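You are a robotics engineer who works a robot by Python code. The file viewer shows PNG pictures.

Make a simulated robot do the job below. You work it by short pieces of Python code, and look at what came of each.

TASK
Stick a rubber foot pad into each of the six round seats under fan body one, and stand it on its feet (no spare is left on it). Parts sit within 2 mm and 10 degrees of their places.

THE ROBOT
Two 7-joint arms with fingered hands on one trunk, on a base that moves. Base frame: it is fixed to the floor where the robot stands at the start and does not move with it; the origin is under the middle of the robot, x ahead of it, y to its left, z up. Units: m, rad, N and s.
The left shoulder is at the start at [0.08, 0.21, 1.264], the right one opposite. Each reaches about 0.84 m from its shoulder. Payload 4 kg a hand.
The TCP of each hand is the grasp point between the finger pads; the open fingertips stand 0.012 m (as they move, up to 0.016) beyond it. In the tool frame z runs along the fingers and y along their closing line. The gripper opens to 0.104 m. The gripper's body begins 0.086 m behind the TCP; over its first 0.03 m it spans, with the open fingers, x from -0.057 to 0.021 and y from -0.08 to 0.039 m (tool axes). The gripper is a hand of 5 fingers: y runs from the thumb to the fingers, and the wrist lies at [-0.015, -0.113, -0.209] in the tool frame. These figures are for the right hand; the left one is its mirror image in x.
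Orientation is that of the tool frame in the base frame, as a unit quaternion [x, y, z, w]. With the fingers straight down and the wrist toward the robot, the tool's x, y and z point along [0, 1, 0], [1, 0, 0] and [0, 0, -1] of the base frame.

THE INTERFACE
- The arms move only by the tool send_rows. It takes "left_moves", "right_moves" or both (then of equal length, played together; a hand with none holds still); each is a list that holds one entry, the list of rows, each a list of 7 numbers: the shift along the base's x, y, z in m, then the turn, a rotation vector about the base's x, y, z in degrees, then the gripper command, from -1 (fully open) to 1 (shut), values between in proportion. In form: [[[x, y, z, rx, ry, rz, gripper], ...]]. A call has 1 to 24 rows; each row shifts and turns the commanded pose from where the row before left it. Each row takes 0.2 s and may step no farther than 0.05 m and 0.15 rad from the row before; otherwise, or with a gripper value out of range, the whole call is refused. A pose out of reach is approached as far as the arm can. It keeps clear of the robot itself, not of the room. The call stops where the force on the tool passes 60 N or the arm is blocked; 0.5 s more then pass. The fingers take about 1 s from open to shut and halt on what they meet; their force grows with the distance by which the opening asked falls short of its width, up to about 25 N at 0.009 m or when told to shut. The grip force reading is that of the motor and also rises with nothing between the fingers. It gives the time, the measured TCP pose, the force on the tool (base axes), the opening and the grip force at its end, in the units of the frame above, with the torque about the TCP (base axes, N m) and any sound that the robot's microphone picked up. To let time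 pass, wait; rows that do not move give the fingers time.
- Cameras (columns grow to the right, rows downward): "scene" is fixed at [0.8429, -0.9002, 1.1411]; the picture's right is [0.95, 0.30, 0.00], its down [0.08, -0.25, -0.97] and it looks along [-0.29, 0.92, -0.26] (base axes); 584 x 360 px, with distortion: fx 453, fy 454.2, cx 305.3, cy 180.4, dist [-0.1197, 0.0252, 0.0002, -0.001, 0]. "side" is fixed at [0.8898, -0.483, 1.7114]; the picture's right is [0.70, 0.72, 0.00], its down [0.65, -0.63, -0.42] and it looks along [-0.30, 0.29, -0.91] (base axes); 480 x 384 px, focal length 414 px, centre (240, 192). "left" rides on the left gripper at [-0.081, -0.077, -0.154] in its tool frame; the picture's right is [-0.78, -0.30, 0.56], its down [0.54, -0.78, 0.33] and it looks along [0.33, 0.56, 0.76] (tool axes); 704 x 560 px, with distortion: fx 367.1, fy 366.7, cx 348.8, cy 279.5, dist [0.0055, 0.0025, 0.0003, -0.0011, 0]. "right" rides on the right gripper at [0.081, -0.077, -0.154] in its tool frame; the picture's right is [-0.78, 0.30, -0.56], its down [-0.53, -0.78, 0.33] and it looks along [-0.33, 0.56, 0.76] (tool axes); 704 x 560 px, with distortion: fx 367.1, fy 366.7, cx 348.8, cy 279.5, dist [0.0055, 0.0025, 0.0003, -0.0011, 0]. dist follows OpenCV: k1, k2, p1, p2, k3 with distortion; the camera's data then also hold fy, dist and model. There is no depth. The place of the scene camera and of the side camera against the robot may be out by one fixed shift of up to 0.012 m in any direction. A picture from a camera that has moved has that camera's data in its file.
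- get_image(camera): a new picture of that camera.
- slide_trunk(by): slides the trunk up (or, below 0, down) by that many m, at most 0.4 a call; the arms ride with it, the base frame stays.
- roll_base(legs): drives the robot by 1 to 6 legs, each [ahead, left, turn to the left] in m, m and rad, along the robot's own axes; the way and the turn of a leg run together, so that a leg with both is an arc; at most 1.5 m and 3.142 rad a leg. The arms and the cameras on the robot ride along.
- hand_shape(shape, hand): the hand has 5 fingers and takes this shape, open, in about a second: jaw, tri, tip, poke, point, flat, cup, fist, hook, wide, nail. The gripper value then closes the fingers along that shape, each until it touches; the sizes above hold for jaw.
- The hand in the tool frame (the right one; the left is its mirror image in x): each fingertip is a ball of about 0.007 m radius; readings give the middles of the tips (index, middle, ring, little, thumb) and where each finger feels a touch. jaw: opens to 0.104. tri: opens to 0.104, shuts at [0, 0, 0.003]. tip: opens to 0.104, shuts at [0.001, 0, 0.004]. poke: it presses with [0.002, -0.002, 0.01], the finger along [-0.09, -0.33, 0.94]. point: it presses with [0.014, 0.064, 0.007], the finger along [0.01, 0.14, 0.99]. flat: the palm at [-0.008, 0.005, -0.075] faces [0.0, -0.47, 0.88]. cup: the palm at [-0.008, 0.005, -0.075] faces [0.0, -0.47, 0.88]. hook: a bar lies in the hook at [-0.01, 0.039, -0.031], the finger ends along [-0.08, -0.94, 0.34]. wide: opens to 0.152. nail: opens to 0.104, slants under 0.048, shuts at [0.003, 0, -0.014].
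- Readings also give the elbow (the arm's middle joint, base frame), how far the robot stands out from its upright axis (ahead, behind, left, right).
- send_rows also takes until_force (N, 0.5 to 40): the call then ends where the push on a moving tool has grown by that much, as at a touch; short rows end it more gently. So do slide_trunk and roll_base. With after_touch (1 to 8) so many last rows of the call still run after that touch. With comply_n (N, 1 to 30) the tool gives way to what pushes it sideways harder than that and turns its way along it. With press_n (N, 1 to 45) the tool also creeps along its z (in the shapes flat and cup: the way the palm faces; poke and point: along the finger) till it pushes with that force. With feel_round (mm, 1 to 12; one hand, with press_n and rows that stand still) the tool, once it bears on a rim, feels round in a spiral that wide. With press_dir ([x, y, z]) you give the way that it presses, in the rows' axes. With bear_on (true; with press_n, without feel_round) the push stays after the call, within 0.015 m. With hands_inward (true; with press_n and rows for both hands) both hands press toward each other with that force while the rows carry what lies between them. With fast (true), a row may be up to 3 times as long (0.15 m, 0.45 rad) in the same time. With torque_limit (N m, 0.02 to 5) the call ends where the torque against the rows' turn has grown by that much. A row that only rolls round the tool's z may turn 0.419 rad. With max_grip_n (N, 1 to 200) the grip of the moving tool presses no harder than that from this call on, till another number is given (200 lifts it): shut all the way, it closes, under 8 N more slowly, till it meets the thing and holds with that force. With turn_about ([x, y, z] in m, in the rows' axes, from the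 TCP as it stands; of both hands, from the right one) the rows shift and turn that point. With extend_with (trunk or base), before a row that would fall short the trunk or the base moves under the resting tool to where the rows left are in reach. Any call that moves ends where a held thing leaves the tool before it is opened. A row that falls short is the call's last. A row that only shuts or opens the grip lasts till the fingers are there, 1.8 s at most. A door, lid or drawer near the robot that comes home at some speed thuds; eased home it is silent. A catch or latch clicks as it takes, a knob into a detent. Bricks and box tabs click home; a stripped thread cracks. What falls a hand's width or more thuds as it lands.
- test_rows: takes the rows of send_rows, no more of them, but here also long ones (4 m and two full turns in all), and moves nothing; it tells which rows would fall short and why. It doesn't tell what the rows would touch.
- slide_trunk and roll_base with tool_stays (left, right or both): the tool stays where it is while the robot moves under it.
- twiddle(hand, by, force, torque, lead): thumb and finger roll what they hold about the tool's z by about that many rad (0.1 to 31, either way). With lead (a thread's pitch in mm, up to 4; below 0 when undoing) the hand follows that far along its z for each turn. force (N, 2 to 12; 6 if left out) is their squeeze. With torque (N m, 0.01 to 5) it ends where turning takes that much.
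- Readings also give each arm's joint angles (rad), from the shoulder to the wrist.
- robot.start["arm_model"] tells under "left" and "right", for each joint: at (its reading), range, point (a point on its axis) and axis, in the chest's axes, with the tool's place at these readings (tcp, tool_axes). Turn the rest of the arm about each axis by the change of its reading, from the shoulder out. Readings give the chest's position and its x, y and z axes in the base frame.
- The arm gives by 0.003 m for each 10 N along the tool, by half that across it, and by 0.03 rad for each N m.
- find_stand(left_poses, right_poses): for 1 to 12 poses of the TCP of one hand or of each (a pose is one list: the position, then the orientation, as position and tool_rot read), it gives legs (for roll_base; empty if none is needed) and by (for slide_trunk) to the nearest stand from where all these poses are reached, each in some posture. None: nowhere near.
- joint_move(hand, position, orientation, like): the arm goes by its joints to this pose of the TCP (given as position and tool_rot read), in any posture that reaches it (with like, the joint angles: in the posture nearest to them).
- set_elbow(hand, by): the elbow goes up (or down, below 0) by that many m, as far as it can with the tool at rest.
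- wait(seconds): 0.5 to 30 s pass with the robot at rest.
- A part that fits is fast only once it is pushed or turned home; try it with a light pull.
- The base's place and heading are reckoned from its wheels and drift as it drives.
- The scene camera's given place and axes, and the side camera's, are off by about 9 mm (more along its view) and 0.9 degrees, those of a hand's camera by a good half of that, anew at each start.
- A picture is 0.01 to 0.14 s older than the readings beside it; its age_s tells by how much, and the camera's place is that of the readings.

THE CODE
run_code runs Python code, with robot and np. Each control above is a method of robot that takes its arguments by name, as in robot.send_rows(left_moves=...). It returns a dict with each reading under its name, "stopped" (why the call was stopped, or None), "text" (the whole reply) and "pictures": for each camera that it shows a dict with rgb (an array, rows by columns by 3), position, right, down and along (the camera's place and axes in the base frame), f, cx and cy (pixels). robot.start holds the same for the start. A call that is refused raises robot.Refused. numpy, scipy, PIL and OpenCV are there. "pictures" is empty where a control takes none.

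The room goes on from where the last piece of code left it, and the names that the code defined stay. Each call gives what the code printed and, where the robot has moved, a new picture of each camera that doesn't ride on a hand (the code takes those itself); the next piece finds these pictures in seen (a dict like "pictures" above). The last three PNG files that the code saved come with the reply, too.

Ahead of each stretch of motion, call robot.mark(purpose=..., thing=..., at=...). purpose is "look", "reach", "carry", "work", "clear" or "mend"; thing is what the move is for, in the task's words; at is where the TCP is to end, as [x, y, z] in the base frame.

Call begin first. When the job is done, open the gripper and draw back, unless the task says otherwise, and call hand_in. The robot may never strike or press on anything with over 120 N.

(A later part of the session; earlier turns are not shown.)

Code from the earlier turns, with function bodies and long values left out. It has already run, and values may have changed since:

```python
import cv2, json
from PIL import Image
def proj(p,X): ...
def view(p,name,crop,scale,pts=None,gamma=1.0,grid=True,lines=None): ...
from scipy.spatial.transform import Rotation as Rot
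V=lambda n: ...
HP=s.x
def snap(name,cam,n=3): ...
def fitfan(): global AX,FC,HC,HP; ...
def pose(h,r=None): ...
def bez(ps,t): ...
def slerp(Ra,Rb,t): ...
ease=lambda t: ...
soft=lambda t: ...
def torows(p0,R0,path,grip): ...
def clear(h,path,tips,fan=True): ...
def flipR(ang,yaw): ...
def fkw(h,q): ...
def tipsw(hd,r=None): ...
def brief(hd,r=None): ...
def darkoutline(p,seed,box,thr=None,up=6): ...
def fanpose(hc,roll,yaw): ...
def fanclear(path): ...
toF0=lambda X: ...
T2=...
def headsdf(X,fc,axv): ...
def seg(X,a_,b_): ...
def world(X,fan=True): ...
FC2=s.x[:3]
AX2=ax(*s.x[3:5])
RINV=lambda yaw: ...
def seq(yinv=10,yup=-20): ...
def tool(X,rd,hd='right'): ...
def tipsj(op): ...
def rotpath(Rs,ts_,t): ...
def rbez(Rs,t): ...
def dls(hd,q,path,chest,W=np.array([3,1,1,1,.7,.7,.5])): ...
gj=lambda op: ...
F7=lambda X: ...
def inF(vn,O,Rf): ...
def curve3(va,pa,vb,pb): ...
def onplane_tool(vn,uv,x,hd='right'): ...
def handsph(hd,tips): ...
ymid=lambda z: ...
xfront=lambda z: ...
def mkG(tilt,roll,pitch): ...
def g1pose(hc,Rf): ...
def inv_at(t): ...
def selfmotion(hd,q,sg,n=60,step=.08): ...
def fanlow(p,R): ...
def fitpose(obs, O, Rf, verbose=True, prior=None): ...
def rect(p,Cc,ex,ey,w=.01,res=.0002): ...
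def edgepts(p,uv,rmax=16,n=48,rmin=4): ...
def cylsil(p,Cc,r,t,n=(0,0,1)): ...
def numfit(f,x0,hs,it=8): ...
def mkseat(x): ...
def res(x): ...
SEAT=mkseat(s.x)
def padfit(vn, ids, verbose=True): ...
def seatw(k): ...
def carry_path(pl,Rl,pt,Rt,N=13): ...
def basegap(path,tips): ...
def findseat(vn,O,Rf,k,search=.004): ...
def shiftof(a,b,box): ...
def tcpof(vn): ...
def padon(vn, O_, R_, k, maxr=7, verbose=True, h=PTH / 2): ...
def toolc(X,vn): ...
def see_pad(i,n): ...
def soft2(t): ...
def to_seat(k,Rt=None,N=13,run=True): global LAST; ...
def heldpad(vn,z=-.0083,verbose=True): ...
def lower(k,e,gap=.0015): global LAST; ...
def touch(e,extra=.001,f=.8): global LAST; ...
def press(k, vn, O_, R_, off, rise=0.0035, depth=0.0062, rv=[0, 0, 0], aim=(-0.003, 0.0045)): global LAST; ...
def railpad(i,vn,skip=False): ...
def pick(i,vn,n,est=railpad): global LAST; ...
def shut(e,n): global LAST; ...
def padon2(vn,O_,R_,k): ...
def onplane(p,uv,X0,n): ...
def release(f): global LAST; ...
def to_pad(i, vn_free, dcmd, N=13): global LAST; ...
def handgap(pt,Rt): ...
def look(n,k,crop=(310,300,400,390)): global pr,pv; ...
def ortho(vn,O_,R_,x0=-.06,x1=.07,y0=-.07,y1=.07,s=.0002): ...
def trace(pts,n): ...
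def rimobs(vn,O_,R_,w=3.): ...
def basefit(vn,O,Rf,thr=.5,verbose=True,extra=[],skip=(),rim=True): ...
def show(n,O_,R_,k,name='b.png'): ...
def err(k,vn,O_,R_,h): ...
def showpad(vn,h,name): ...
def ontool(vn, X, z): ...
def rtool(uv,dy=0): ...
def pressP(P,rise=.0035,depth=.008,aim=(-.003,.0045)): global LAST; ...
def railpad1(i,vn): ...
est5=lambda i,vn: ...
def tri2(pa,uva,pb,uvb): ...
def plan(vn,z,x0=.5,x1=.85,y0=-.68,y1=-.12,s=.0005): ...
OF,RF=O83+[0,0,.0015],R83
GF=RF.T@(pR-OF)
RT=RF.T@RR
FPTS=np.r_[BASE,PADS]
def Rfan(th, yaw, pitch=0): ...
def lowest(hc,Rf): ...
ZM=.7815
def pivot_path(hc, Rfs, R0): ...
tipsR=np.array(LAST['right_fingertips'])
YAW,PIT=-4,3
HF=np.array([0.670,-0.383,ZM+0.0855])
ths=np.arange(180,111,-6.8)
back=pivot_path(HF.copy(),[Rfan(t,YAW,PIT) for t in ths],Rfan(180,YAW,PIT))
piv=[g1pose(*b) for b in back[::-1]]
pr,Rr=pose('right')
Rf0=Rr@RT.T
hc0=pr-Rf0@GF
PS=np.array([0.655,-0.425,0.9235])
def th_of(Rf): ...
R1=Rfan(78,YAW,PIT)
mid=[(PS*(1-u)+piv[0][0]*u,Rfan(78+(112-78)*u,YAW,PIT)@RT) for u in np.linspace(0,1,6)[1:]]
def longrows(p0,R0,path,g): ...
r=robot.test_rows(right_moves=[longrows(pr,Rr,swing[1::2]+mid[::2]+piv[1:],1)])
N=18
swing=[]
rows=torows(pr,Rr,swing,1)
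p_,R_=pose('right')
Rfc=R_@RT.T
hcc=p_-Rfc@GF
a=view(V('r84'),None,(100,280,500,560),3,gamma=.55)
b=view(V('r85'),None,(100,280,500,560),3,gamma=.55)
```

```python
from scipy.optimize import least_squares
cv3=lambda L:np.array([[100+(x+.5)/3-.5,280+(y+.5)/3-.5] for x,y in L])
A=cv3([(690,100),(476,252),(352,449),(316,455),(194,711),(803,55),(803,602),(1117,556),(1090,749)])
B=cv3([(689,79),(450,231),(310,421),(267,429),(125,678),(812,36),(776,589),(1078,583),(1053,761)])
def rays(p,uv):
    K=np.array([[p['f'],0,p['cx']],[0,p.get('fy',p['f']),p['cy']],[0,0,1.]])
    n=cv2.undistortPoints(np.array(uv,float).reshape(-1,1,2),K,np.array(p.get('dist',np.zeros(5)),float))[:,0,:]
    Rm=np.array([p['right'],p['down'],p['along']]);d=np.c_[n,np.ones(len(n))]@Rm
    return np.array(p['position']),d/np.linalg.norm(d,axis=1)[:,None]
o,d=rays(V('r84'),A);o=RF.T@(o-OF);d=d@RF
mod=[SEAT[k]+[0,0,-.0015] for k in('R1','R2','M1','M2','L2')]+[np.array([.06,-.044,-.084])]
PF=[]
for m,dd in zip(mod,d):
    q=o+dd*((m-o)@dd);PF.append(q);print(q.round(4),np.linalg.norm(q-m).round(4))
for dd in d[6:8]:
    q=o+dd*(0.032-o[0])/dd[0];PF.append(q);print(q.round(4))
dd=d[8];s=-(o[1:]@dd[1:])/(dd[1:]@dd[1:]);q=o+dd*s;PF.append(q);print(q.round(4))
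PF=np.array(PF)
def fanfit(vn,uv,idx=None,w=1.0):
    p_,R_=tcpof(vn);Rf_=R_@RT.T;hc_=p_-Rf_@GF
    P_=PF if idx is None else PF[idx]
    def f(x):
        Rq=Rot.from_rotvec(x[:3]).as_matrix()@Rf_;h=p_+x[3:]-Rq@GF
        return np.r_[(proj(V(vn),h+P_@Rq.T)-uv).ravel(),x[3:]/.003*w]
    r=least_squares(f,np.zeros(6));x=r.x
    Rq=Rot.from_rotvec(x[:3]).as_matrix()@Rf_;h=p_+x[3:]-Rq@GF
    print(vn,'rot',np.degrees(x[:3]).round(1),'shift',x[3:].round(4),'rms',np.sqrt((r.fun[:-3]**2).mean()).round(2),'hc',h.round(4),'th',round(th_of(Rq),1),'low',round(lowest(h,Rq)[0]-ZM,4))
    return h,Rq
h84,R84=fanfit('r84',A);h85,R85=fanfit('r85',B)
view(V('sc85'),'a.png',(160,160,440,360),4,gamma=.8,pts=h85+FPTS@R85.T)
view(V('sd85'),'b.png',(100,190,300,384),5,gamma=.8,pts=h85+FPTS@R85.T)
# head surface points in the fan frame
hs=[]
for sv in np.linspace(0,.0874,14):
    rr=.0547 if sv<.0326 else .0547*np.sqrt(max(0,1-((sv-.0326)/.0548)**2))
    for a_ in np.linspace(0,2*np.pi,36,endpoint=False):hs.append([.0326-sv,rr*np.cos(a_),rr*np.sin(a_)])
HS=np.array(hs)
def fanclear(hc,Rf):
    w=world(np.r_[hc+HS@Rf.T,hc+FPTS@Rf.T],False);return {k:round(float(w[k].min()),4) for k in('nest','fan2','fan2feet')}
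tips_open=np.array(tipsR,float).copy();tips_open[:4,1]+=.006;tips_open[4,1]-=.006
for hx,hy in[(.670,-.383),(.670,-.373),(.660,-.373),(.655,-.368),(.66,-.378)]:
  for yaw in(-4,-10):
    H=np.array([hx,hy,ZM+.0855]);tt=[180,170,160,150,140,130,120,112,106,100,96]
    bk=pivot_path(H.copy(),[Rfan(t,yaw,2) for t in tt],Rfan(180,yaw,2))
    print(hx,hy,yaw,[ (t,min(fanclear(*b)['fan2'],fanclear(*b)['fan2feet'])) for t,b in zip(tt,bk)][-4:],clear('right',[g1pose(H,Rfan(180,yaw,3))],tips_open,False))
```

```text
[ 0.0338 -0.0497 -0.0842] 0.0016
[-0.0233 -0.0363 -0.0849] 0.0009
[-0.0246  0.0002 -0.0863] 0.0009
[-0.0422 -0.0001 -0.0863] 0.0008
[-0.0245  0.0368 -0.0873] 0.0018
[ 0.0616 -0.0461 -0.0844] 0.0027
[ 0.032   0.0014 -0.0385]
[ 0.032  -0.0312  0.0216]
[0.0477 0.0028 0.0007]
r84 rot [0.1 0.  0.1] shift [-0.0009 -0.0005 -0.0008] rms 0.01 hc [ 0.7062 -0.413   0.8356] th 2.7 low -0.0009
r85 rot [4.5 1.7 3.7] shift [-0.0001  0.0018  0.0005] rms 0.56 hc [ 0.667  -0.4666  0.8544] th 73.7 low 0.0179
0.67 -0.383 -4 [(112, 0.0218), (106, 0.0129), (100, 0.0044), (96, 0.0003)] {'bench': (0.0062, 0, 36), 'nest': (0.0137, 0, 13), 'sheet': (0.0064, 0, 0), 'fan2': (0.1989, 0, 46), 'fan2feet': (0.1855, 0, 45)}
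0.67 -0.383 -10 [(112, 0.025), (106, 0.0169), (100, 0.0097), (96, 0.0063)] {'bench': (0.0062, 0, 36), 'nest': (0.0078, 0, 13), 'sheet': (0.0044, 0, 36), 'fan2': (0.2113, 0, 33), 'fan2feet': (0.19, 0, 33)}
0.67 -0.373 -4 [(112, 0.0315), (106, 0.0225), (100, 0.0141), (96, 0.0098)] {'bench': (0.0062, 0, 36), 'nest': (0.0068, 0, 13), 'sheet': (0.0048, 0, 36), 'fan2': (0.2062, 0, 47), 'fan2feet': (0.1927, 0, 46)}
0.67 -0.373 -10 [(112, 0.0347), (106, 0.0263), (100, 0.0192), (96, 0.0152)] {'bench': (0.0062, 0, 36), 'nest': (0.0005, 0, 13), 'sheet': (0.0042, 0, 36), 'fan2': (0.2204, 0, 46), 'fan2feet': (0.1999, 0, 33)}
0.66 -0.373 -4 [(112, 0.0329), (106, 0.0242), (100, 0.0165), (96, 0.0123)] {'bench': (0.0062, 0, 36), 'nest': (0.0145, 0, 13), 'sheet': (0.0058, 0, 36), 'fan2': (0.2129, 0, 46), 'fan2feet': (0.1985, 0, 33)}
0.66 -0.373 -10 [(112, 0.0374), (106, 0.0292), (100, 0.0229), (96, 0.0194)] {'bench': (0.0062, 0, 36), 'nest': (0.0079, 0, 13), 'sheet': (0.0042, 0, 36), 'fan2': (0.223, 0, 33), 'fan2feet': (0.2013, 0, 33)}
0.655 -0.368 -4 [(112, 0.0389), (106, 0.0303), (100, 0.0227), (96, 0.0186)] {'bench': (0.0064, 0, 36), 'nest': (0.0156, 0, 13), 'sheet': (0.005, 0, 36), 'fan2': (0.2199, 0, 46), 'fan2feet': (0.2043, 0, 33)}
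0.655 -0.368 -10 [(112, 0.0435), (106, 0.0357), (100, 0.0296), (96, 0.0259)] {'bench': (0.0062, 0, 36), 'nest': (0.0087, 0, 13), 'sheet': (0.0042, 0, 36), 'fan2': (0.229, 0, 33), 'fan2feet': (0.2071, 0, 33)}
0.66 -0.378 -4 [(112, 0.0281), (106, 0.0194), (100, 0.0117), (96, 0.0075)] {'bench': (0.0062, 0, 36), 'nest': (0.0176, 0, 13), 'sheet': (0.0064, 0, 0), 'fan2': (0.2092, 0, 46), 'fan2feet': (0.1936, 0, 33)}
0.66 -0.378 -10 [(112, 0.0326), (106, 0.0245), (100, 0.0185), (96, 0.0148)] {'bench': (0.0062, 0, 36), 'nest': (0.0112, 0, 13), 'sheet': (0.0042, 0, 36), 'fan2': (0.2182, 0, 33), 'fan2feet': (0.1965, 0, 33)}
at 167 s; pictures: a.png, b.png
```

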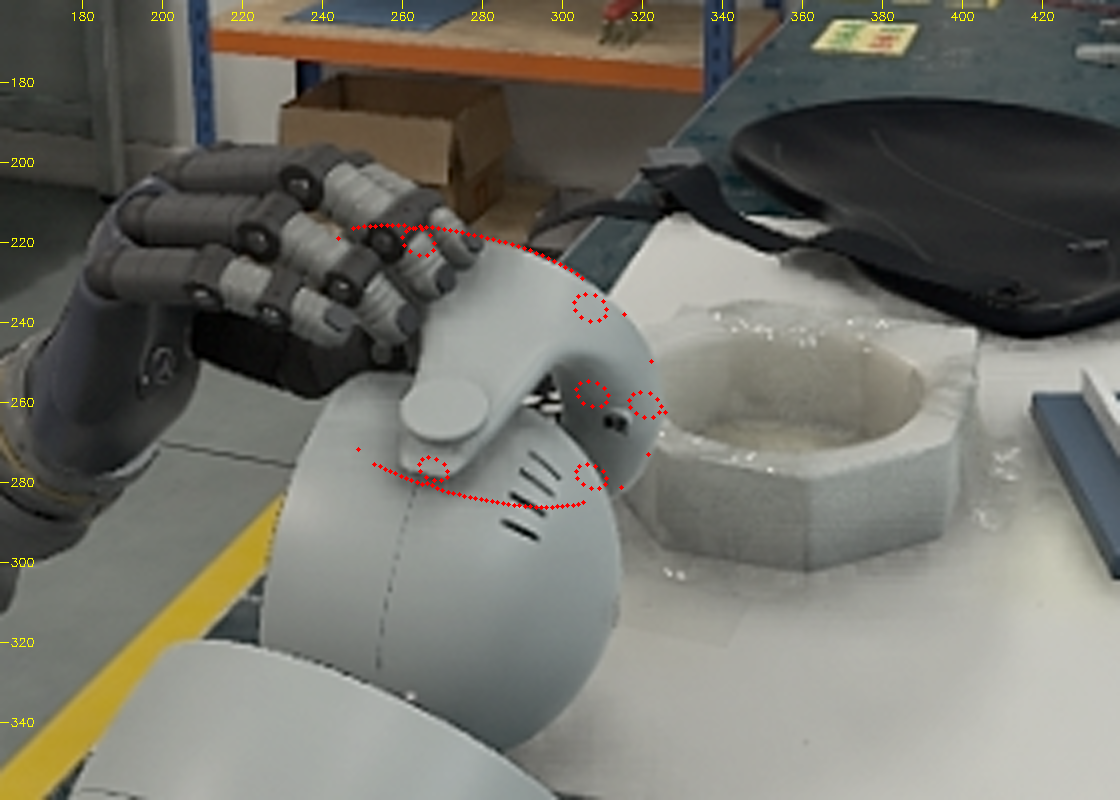

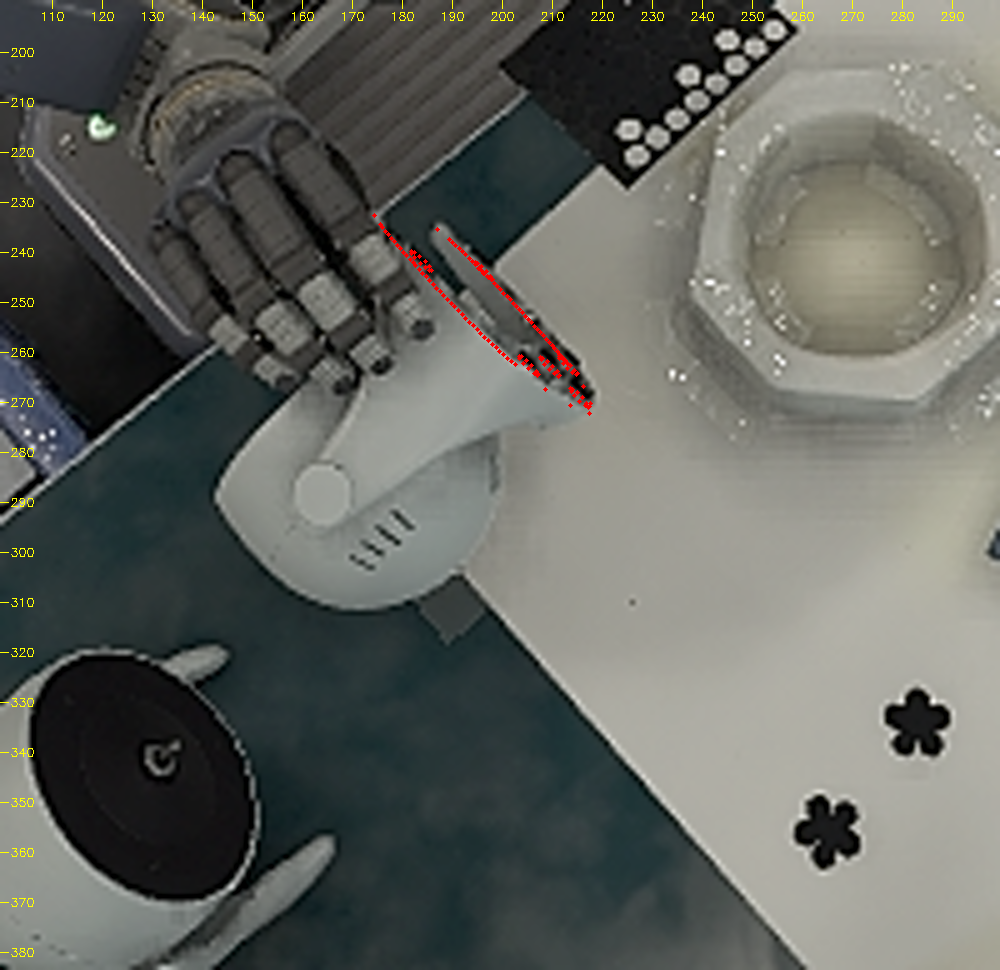

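```python
p_,R_=tcpof('r85')
GF2=R85.T@(p_-h85);print(GF2)
HF=np.array([0.660,-0.373,ZM+0.0855])
tt=np.linspace(180,104,20)
bk=pivot_path(HF.copy(),[Rfan(t,-2,3) for t in tt],Rfan(180,-2,3))
hE,RE=bk[-1];pE=hE+RE@GF2;print(hE.round(4),pE.round(4),lowest(hE,RE),fanclear(hE,RE))
Rrel=R_.T@R85   # fan in the tool frame now
pc,Rc=swing[-1]
Rh=Rfan(113,YAW,2)@RT
N=9;path=[]
for t in np.linspace(0,1,N+1)[1:]:
    u=soft(t);R=slerp(Rc,Rh,u)
    p=bez([pc,pc+(pE-pc)*[.5,.6,.15],pE+[0,0,.0015]],u)
    Rq=Rot.from_euler('x',4.5*u,degrees=True).as_matrix()@R@Rrel;h=p+[0,0,-.002]-Rq@GF2
    print(round(th_of(Rq),1),p.round(4),round(lowest(h,Rq)[0]-ZM,4),round(h[2]-.055-ZM,4),fanclear(h,Rq))
    path.append((p,R))
print(clear('right',path,tipsR,False))
path1b=path
```

```text
[ 0.0164 -0.0525 -0.0583]
[ 0.655  -0.4974  0.8565] [ 0.643  -0.4277  0.8942] (np.float64(0.7815), array([ 0.6463, -0.4293,  0.7815])) {'nest': 0.0994, 'fan2': 0.0207, 'fan2feet': 0.0331}
75.8 [ 0.6541 -0.4252  0.9228] 0.0178 0.0178 {'nest': 0.0633, 'fan2': 0.0468, 'fan2feet': 0.0516}
78.9 [ 0.6529 -0.4255  0.9214] 0.0189 0.0189 {'nest': 0.0679, 'fan2': 0.0435, 'fan2feet': 0.0492}
82.6 [ 0.6514 -0.4259  0.9192] 0.0198 0.0198 {'nest': 0.0737, 'fan2': 0.0395, 'fan2feet': 0.0468}
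86.7 [ 0.6498 -0.4263  0.9162] 0.0206 0.0206 {'nest': 0.0807, 'fan2': 0.0352, 'fan2feet': 0.0436}
90.9 [ 0.6482 -0.4267  0.9123] 0.0187 0.0209 {'nest': 0.0867, 'fan2': 0.0316, 'fan2feet': 0.0411}
95.0 [ 0.6465 -0.427   0.9079] 0.0128 0.0208 {'nest': 0.0911, 'fan2': 0.0277, 'fan2feet': 0.0382}
98.7 [ 0.6451 -0.4273  0.9033] 0.0074 0.0203 {'nest': 0.0942, 'fan2': 0.0248, 'fan2feet': 0.036}
101.8 [ 0.6439 -0.4275  0.899 ] 0.0028 0.0196 {'nest': 0.0968, 'fan2': 0.0229, 'fan2feet': 0.0339}
104.0 [ 0.643  -0.4277  0.8957] -0.0005 0.019 {'nest': 0.0987, 'fan2': 0.0212, 'fan2feet': 0.0325}
{'bench': (0.0325, 6, 50), 'nest': (0.1311, 0, 50), 'sheet': (0.0508, 3, 50), 'fan2': (0.1222, 0, 27), 'fan2feet': (0.1388, 8, 33)}
at 167 s; pictures: none, as the robot has not moved
```

```python
rows=torows(pc,Rc,path1b,1)
robot.mark(purpose='carry',thing='fan body one',at=[0.643,-0.428,0.895])
LAST=robot.send_rows(right_moves=[rows]);brief('right')
snap('sc86','scene');snap('sd86','side');snap('r86','right')
p_,R_=tcpof('r86');Rq=Rot.from_euler('x',4.5,degrees=True).as_matrix()@R_@Rrel;h=p_-Rq@GF2
print(p_,h,th_of(Rq),lowest(h,Rq))
view(V('sc86'),'a.png',(160,160,440,360),4,gamma=.8,pts=h+FPTS@Rq.T)
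view(V('sd86'),'b.png',(100,190,300,384),5,gamma=.8,pts=h+FPTS@Rq.T)
view(V('r86'),'c.png',(100,280,500,560),3,gamma=.55,pts=h+PF@Rq.T)
```

```text
t 170.0 stop None {'position': [0.644, -0.4265, 0.8958], 'tool_rot': [0.377, 0.578, 0.352, 0.632], 'wrist_force': [-0.5, -0.9, -3.5], 'ft_torque': [0.14, 0.03, 0.01], 'opening': 0.0104, 'grip_force': 24.9, 'fingertips': [[0.0093, 0.0111, 0.0037], [-0.0113, 0.0117, 0.0028], [-0.0268, 0.0043, -0.002], [-0.0421, 0.0102, -0.0116], [-0.0029, -0.0107, 0.0013]], 'touch': [[0.0088, 0.0068, 0.0021], [-0.0095, 0.0068, 0.0042], None, None, [-0.0031, -0.0054, 0.0028]], 'joint angles': [-1.497, -0.571, 0.422, 1.131, 0.813, 1.609, -0.913], "joints allow a turn about the tool's z of": [6.283, -2.618]} {}
[ 0.6431 -0.4261  0.8935] [ 0.654  -0.4957  0.8553] 104.05041382319074 (np.float64(0.7807452619435985), array([ 0.645 , -0.4278,  0.7807]))
at 170 s; pictures: scene, side, a.png, b.png, c.png
```

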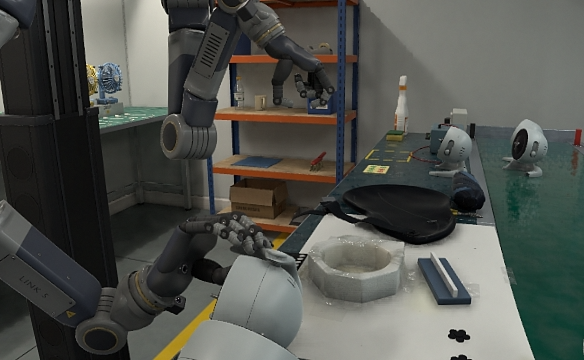

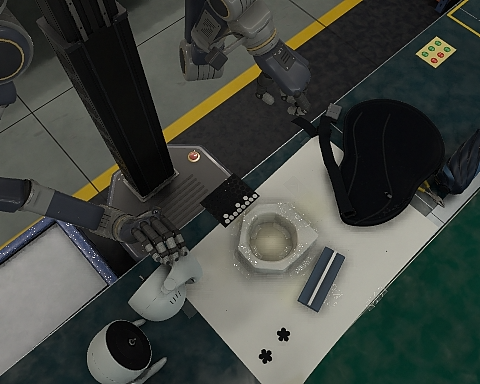

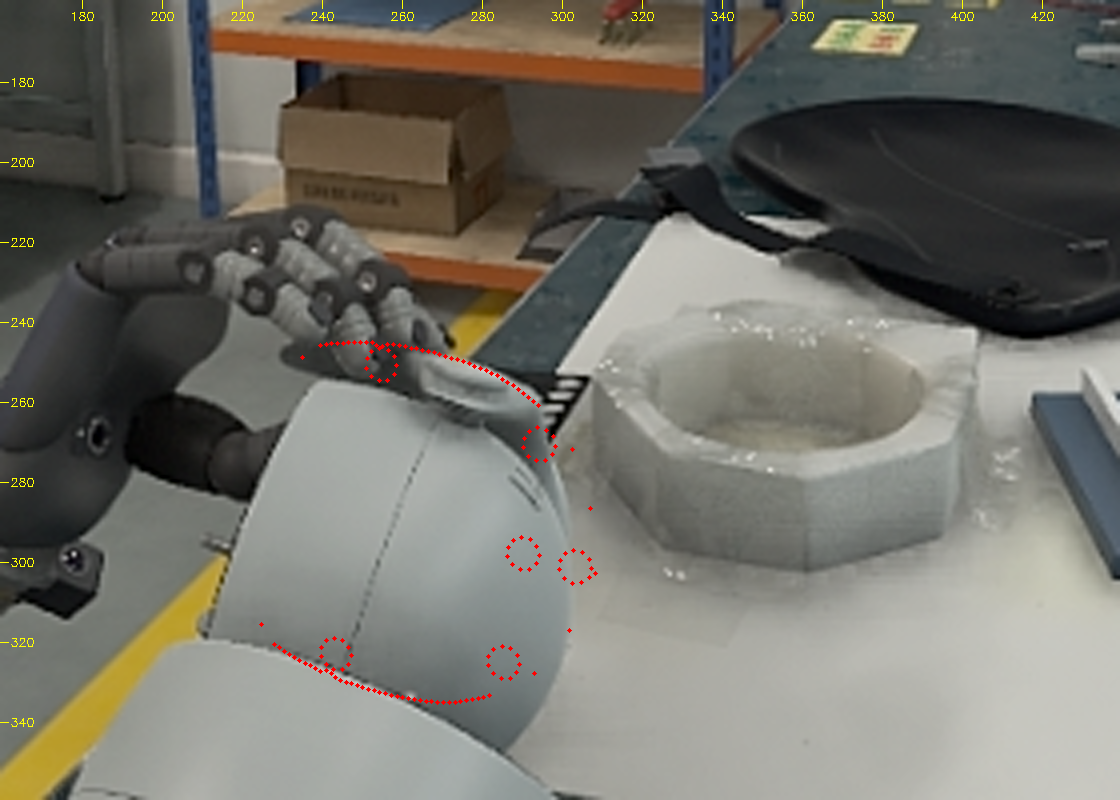

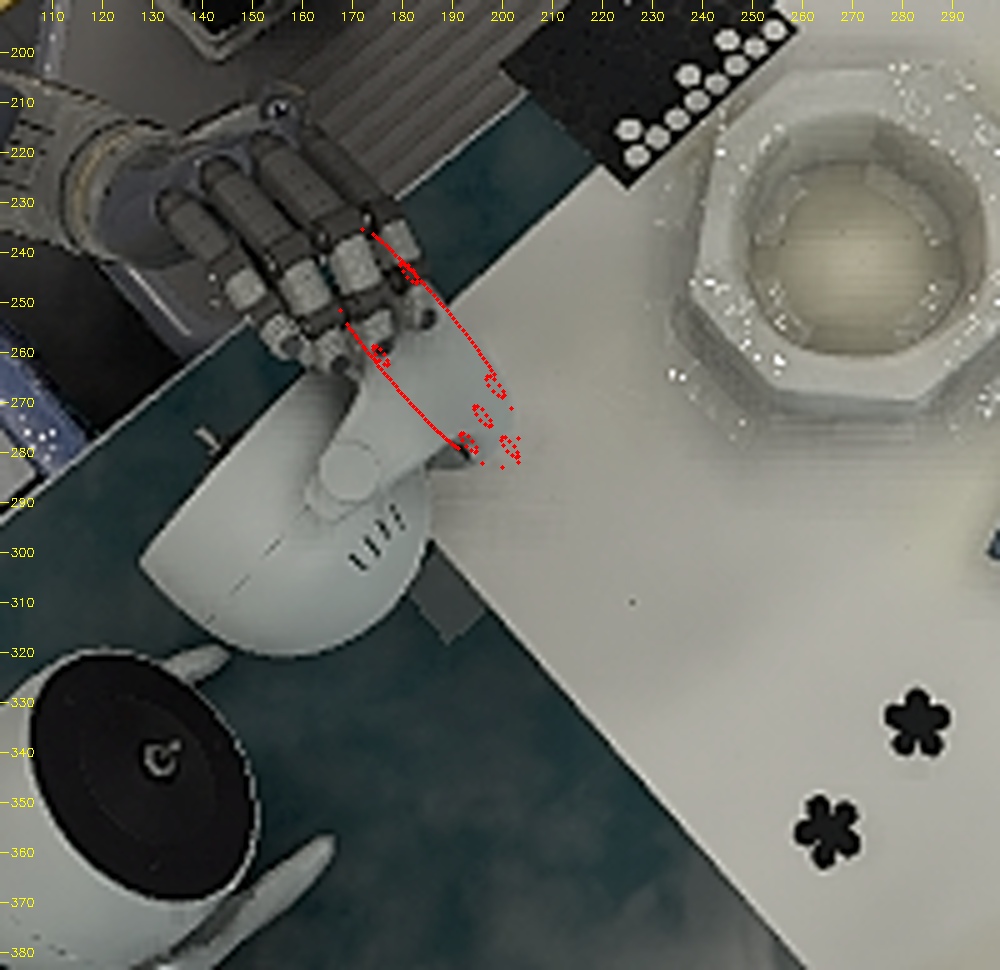

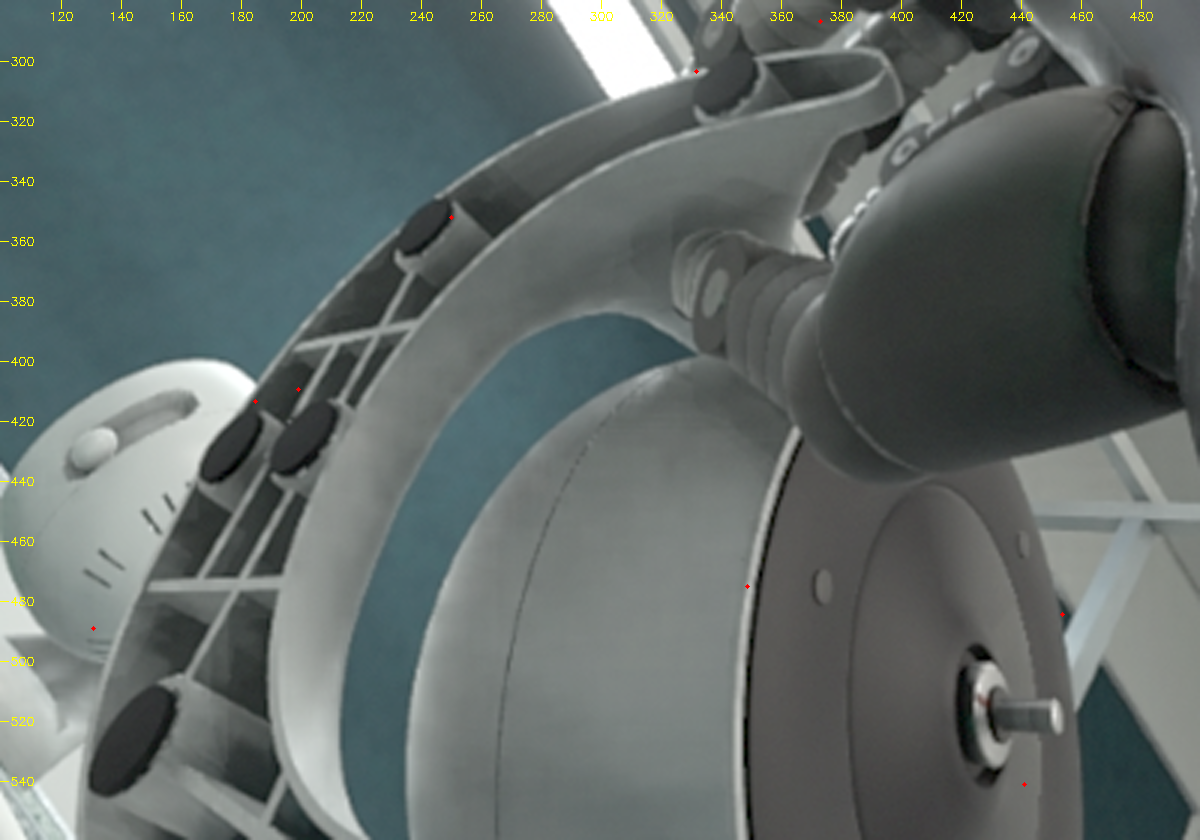

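```python
C=cv3([(725,87),(425,228),(303,437),(232,447),(134,740),(880,55),(822,587),(1023,545),(1055,717)])
h86,R86=fanfit('r86',C,w=.5)
print(R86.round(3),lowest(h86,R86),fanclear(h86,R86),'GF',(R86.T@(p_-h86)).round(4))
print('rel rot in tool axes',np.degrees(Rot.from_matrix(R_.T@R86@RT).as_rotvec()).round(1))
view(V('sc86'),'a.png',(160,160,440,360),4,gamma=.8,pts=np.r_[h86+FPTS@R86.T,h86+HS[:36]@R86.T,h86+PF[-1:]@R86.T])
view(V('sd86'),'b.png',(100,190,300,384),5,gamma=.8,pts=np.r_[h86+FPTS@R86.T,h86+HS[:36]@R86.T,h86+PF[-1:]@R86.T])
view(V('r86'),'c.png',(100,280,500,560),3,gamma=.55,pts=h86+PF@R86.T)
```

```text
r86 rot [ 0.7 12.9 10.1] shift [ 0.0005  0.0021 -0.0004] rms 0.75 hc [ 0.6611 -0.498   0.8637] th 111.8 low 0.001
[[-0.962 -0.193  0.195]
 [-0.104 -0.399 -0.911]
 [ 0.254 -0.896  0.364]] (np.float64(0.7824522997407445), array([ 0.6407, -0.4426,  0.7825])) {'nest': 0.0959, 'fan2': 0.02, 'fan2feet': 0.038} GF [ 0.0174 -0.0519 -0.0582]
rel rot in tool axes [ 6.7 15.   0.3]
at 170 s; pictures: a.png, b.png, c.png
```

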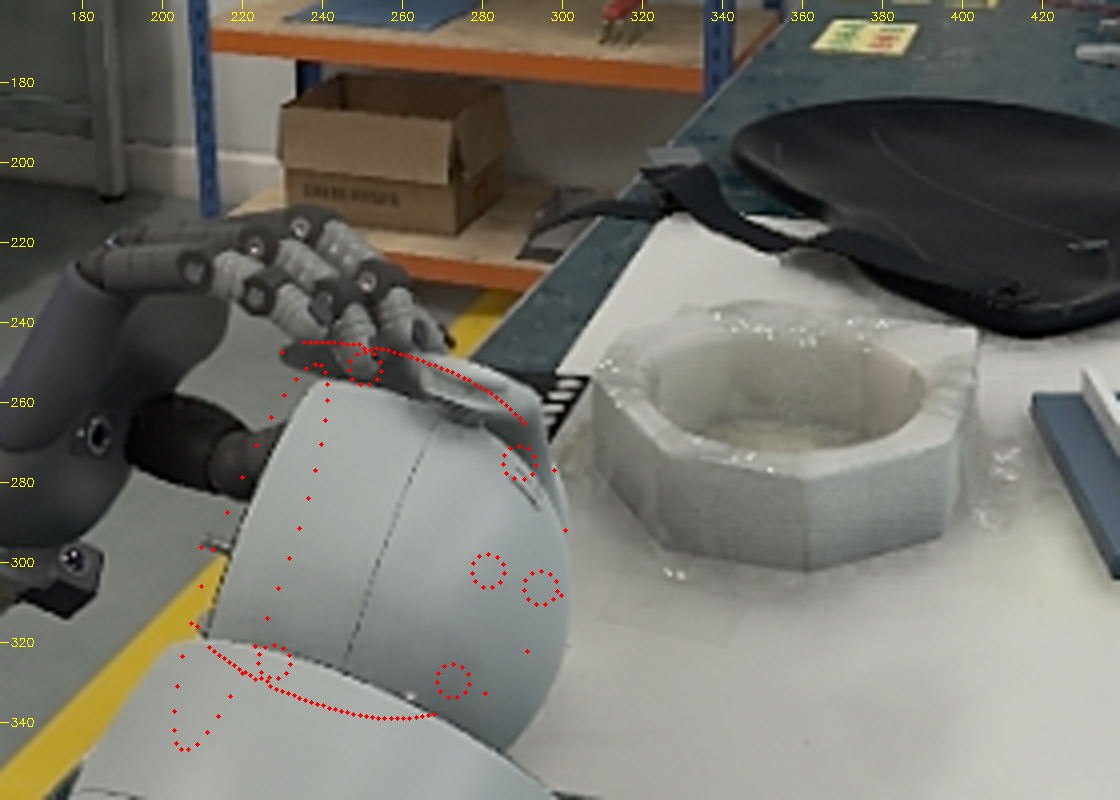

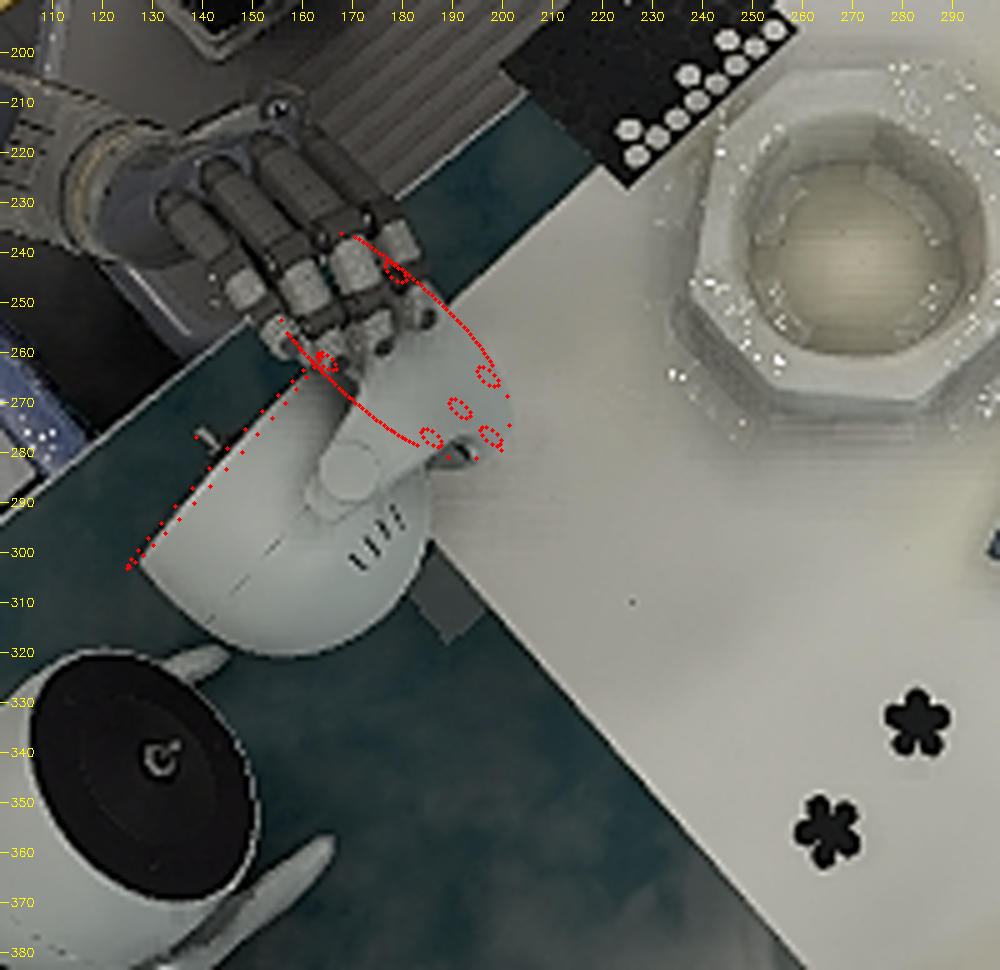

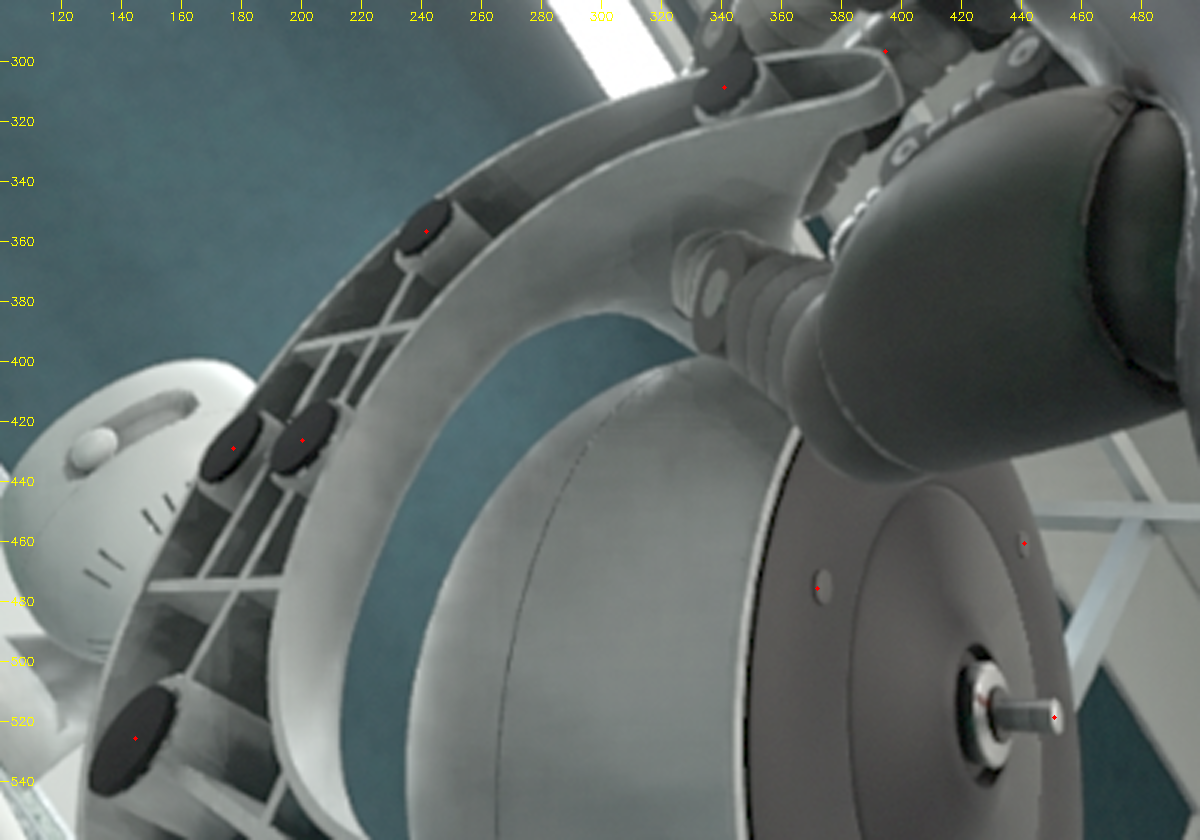

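```python
pc,Rc=path1b[-1]
off=pc-p_;print('cmd-actual',off.round(4))
GF3=R86.T@(p_-h86)
rel=Rot.from_matrix(R_.T@R86@RT).as_rotvec()
def fanR(Rh,k): return Rh@Rot.from_rotvec(rel*k).as_matrix()@RT.T
RhF=Rfan(180,YAW,3)@RT
S=np.linspace(0,1,21)[1:]
Rhs=[slerp(Rc,RhF,s) for s in S]
Rfs=[fanR(Rh,1) for Rh in Rhs]
for f_,Rh in zip(Rfs[-1:],Rhs[-1:]):print(f_.round(3))
h0=h86.copy();h0[2]-=.001
pv=pivot_path(h0,Rfs,R86)
for s,(h,Rf),Rh in zip(S,pv,Rhs):
    print(round(s,2),round(th_of(Rf),1),h.round(4),(h+Rf@GF3).round(4),(h+FPTS@Rf.T)[(FPTS@Rf.T)[:,2].argmin()].round(4),FPTS[(FPTS@Rf.T)[:,2].argmin()].round(3),fanclear(h,Rf))
yawF=np.degrees(np.arctan2(-Rfs[-1][1,0],-Rfs[-1][0,0]));print(yawF)
fl=pivot_path(pv[-1][0].copy(),[slerp(Rfs[-1],Rfan(180,yawF,0),u) for u in(.33,.66,1)],Rfs[-1])
for h,Rf in fl:print(h.round(4),(h+Rf@GF3).round(4),fanclear(h,Rf))
print(clear('right',[(fl[-1][0]+fl[-1][1]@GF3,RhF)],tips_open,False))
```

```text
cmd-actual [-0.0002 -0.0016  0.0022]
[[-0.933 -0.203  0.297]
 [ 0.204 -0.979 -0.028]
 [ 0.297  0.034  0.954]]
0.05 115.0 [ 0.6621 -0.4931  0.8656] [ 0.644  -0.4197  0.8914] [ 0.6407 -0.4426  0.7815] [-0.007  0.055 -0.084] {'nest': 0.0912, 'fan2': 0.0252, 'fan2feet': 0.0424}
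0.1 118.3 [ 0.6626 -0.4881  0.8683] [ 0.6444 -0.4133  0.8899] [ 0.6427 -0.4421  0.7815] [-0.009  0.054 -0.084] {'nest': 0.0864, 'fan2': 0.0303, 'fan2feet': 0.0474}
0.15 121.6 [ 0.6631 -0.4829  0.8708] [ 0.6449 -0.4071  0.888 ] [ 0.6446 -0.4416  0.7815] [-0.011  0.053 -0.084] {'nest': 0.0816, 'fan2': 0.0362, 'fan2feet': 0.0526}
0.2 124.9 [ 0.6637 -0.4776  0.8729] [ 0.6453 -0.4009  0.8858] [ 0.6446 -0.4416  0.7815] [-0.011  0.053 -0.084] {'nest': 0.077, 'fan2': 0.0413, 'fan2feet': 0.0579}
0.25 128.2 [ 0.6642 -0.4722  0.8748] [ 0.6457 -0.3949  0.8833] [ 0.6485 -0.4406  0.7815] [-0.014  0.052 -0.084] {'nest': 0.0725, 'fan2': 0.047, 'fan2feet': 0.0632}
0.3 131.5 [ 0.6647 -0.4667  0.8764] [ 0.646  -0.3891  0.8805] [ 0.6485 -0.4406  0.7815] [-0.014  0.052 -0.084] {'nest': 0.0684, 'fan2': 0.0529, 'fan2feet': 0.0679}
0.35 134.8 [ 0.6653 -0.4611  0.8777] [ 0.6464 -0.3834  0.8774] [ 0.6524 -0.4393  0.7815] [-0.018  0.05  -0.084] {'nest': 0.0638, 'fan2': 0.0583, 'fan2feet': 0.0727}
0.4 138.1 [ 0.6658 -0.4554  0.8788] [ 0.6467 -0.378   0.874 ] [ 0.6524 -0.4393  0.7815] [-0.018  0.05  -0.084] {'nest': 0.059, 'fan2': 0.064, 'fan2feet': 0.0775}
0.45 141.5 [ 0.6663 -0.4497  0.8795] [ 0.647  -0.3727  0.8703] [ 0.6543 -0.4386  0.7815] [-0.02   0.049 -0.084] {'nest': 0.0547, 'fan2': 0.07, 'fan2feet': 0.0823}
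0.5 144.8 [ 0.6668 -0.4439  0.88  ] [ 0.6472 -0.3677  0.8664] [ 0.6562 -0.4378  0.7815] [-0.022  0.048 -0.084] {'nest': 0.0507, 'fan2': 0.0754, 'fan2feet': 0.0871}
0.55 148.1 [ 0.6673 -0.4382  0.8801] [ 0.6474 -0.3629  0.8622] [ 0.6562 -0.4378  0.7815] [-0.022  0.048 -0.084] {'nest': 0.0471, 'fan2': 0.081, 'fan2feet': 0.0915}
0.6 151.4 [ 0.6677 -0.4324  0.88  ] [ 0.6476 -0.3583  0.8579] [ 0.6623 -0.4313  0.7815] [-0.027  0.041 -0.086] {'nest': 0.0442, 'fan2': 0.0867, 'fan2feet': 0.0958}
0.65 154.8 [ 0.6682 -0.4267  0.8799] [ 0.6478 -0.354   0.8536] [ 0.6623 -0.4313  0.7815] [-0.027  0.041 -0.086] {'nest': 0.0418, 'fan2': 0.0921, 'fan2feet': 0.1004}
0.7 158.1 [ 0.6687 -0.4209  0.8794] [ 0.6479 -0.35    0.849 ] [ 0.6623 -0.4313  0.7815] [-0.027  0.041 -0.086] {'nest': 0.0399, 'fan2': 0.0974, 'fan2feet': 0.1049}
0.75 161.5 [ 0.6691 -0.4153  0.8788] [ 0.648  -0.3463  0.8444] [ 0.6712 -0.4289  0.7815] [-0.035  0.037 -0.084] {'nest': 0.0383, 'fan2': 0.1028, 'fan2feet': 0.1094}
0.8 164.8 [ 0.6695 -0.4096  0.8778] [ 0.6481 -0.3428  0.8396] [ 0.6712 -0.4289  0.7815] [-0.035  0.037 -0.084] {'nest': 0.0369, 'fan2': 0.1083, 'fan2feet': 0.1113}
0.85 168.2 [ 0.67   -0.4041  0.877 ] [ 0.6482 -0.3396  0.8351] [ 0.6832 -0.4138  0.7815] [-0.044  0.02  -0.084] {'nest': 0.0358, 'fan2': 0.1134, 'fan2feet': 0.1115}
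0.9 171.5 [ 0.6704 -0.3985  0.8772] [ 0.6483 -0.3367  0.8317] [ 0.6892 -0.3968  0.7815] [-0.047  0.002 -0.086] {'nest': 0.035, 'fan2': 0.1188, 'fan2feet': 0.1119}
0.95 174.9 [ 0.6709 -0.393   0.8773] [ 0.6483 -0.334   0.8284] [ 0.6902 -0.394   0.7815] [-0.047 -0.001 -0.086] {'nest': 0.0343, 'fan2': 0.1244, 'fan2feet': 0.1125}
1.0 178.3 [ 0.6714 -0.3875  0.8772] [ 0.6484 -0.3315  0.825 ] [ 0.6902 -0.394   0.7815] [-0.047 -0.001 -0.086] {'nest': 0.0338, 'fan2': 0.1297, 'fan2feet': 0.1133}
-12.324686041648473
[ 0.662  -0.3865  0.8747] [ 0.6444 -0.331   0.82  ] {'nest': 0.0341, 'fan2': 0.131, 'fan2feet': 0.1134}
[ 0.6528 -0.3856  0.8714] [ 0.641  -0.3306  0.8147] {'nest': 0.0343, 'fan2': 0.1324, 'fan2feet': 0.1135}
[ 0.6439 -0.3846  0.867 ] [ 0.638  -0.3302  0.8088] {'nest': 0.0344, 'fan2': 0.1341, 'fan2feet': 0.1137}
{'bench': (0.0076, 0, 36), 'nest': (0.0261, 0, 13), 'sheet': (0.0078, 0, 1), 'fan2': (0.2088, 0, 46), 'fan2feet': (0.1893, 0, 33)}
at 170 s; pictures: none, as the robot has not moved
```

```python
from scipy.interpolate import interp1d
Sg=np.r_[0,S];Pg=np.array([h0+R86@GF3]+[h+Rf@GF3 for h,Rf in pv])
fP=interp1d(Sg,Pg,axis=0,kind='quadratic')
N=14;pathA=[]
for t in np.linspace(0,1,N+1)[1:]:
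    s=0.7*soft(t)
    dz=0.0032*(1-ease(np.clip((s-.1)/.22,0,1)))+0.0003
    p=fP(s)+[0.017*ease(min(1,s/.22)),off[1],dz]
    pathA.append((p,slerp(Rc,RhF,s)));print(round(s,3),p.round(4))
print(pc,clear('right',pathA,tipsR,False))
rows=torows(pc,Rc,pathA,1)
robot.mark(purpose='carry',thing='fan body one',at=[0.655,-0.331,0.809])
LAST=robot.send_rows(right_moves=[rows]);brief('right')
snap('sc87','scene');snap('sd87','side');snap('r87','right')
p7,R7=tcpof('r87');Rq=fanR(R7,1);h=p7-Rq@GF3
print(p7,h,th_of(Rq),lowest(h,Rq))
view(V('sc87'),'a.png',(160,160,440,360),4,gamma=.8,pts=h+FPTS@Rq.T)
view(V('sd87'),'b.png',(100,190,300,384),5,gamma=.8,pts=h+FPTS@Rq.T)
view(V('r87'),'c.png',(100,280,500,560),3,gamma=.55,pts=h+PF@Rq.T)
```

```text
0.03 [ 0.6446 -0.4238  0.8954]
0.069 [ 0.6482 -0.4188  0.8943]
0.116 [ 0.6538 -0.4129  0.8927]
0.169 [ 0.6597 -0.4063  0.8899]
0.227 [ 0.6625 -0.3993  0.886 ]
0.288 [ 0.6629 -0.3921  0.8817]
0.35 [ 0.6634 -0.385   0.8777]
0.412 [ 0.6637 -0.3783  0.8734]
0.473 [ 0.6641 -0.372   0.8689]
0.531 [ 0.6643 -0.3663  0.8642]
0.584 [ 0.6645 -0.3614  0.8596]
0.631 [ 0.6647 -0.3573  0.8556]
0.67 [ 0.6648 -0.354   0.8521]
0.7 [ 0.6649 -0.3516  0.8493]
[ 0.643  -0.4277  0.8957] {'bench': (0.0167, 4, 50), 'nest': (0.0397, 13, 6), 'sheet': (0.0545, 13, 36), 'fan2': (0.1323, 0, 27), 'fan2feet': (0.1408, 0, 33)}
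t 173.3 stop None {'position': [0.6637, -0.3492, 0.8491], 'tool_rot': [0.093, 0.7, 0.09, 0.702], 'wrist_force': [0.4, 1.5, 2.9], 'ft_torque': [-0.05, 0.06, -0.07], 'opening': 0.006, 'grip_force': 25.0, 'fingertips': [[0.0069, 0.0111, 0.0033], [-0.0095, 0.0051, 0.0006], [-0.0268, 0.0021, -0.0002], [-0.0422, 0.0067, -0.0117], [-0.0008, -0.0065, 0.0016]], 'touch': [[0.0055, 0.0067, 0.0032], [-0.0068, 0.0043, -0.0028], [-0.0308, 0.0177, -0.026], None, [0.0006, -0.0031, 0.0012]], 'joint angles': [-1.552, -0.637, 0.471, 1.33, 0.688, 0.967, -1.574], "joints allow a turn about the tool's z of": [5.236, -1.745]} {}
[ 0.666  -0.3492  0.8503] [ 0.6871 -0.4198  0.8812] 158.58617270483657 (np.float64(0.7833275340041793), array([ 0.6892, -0.4285,  0.7833]))
at 173 s; pictures: scene, side, a.png, b.png, c.png
```

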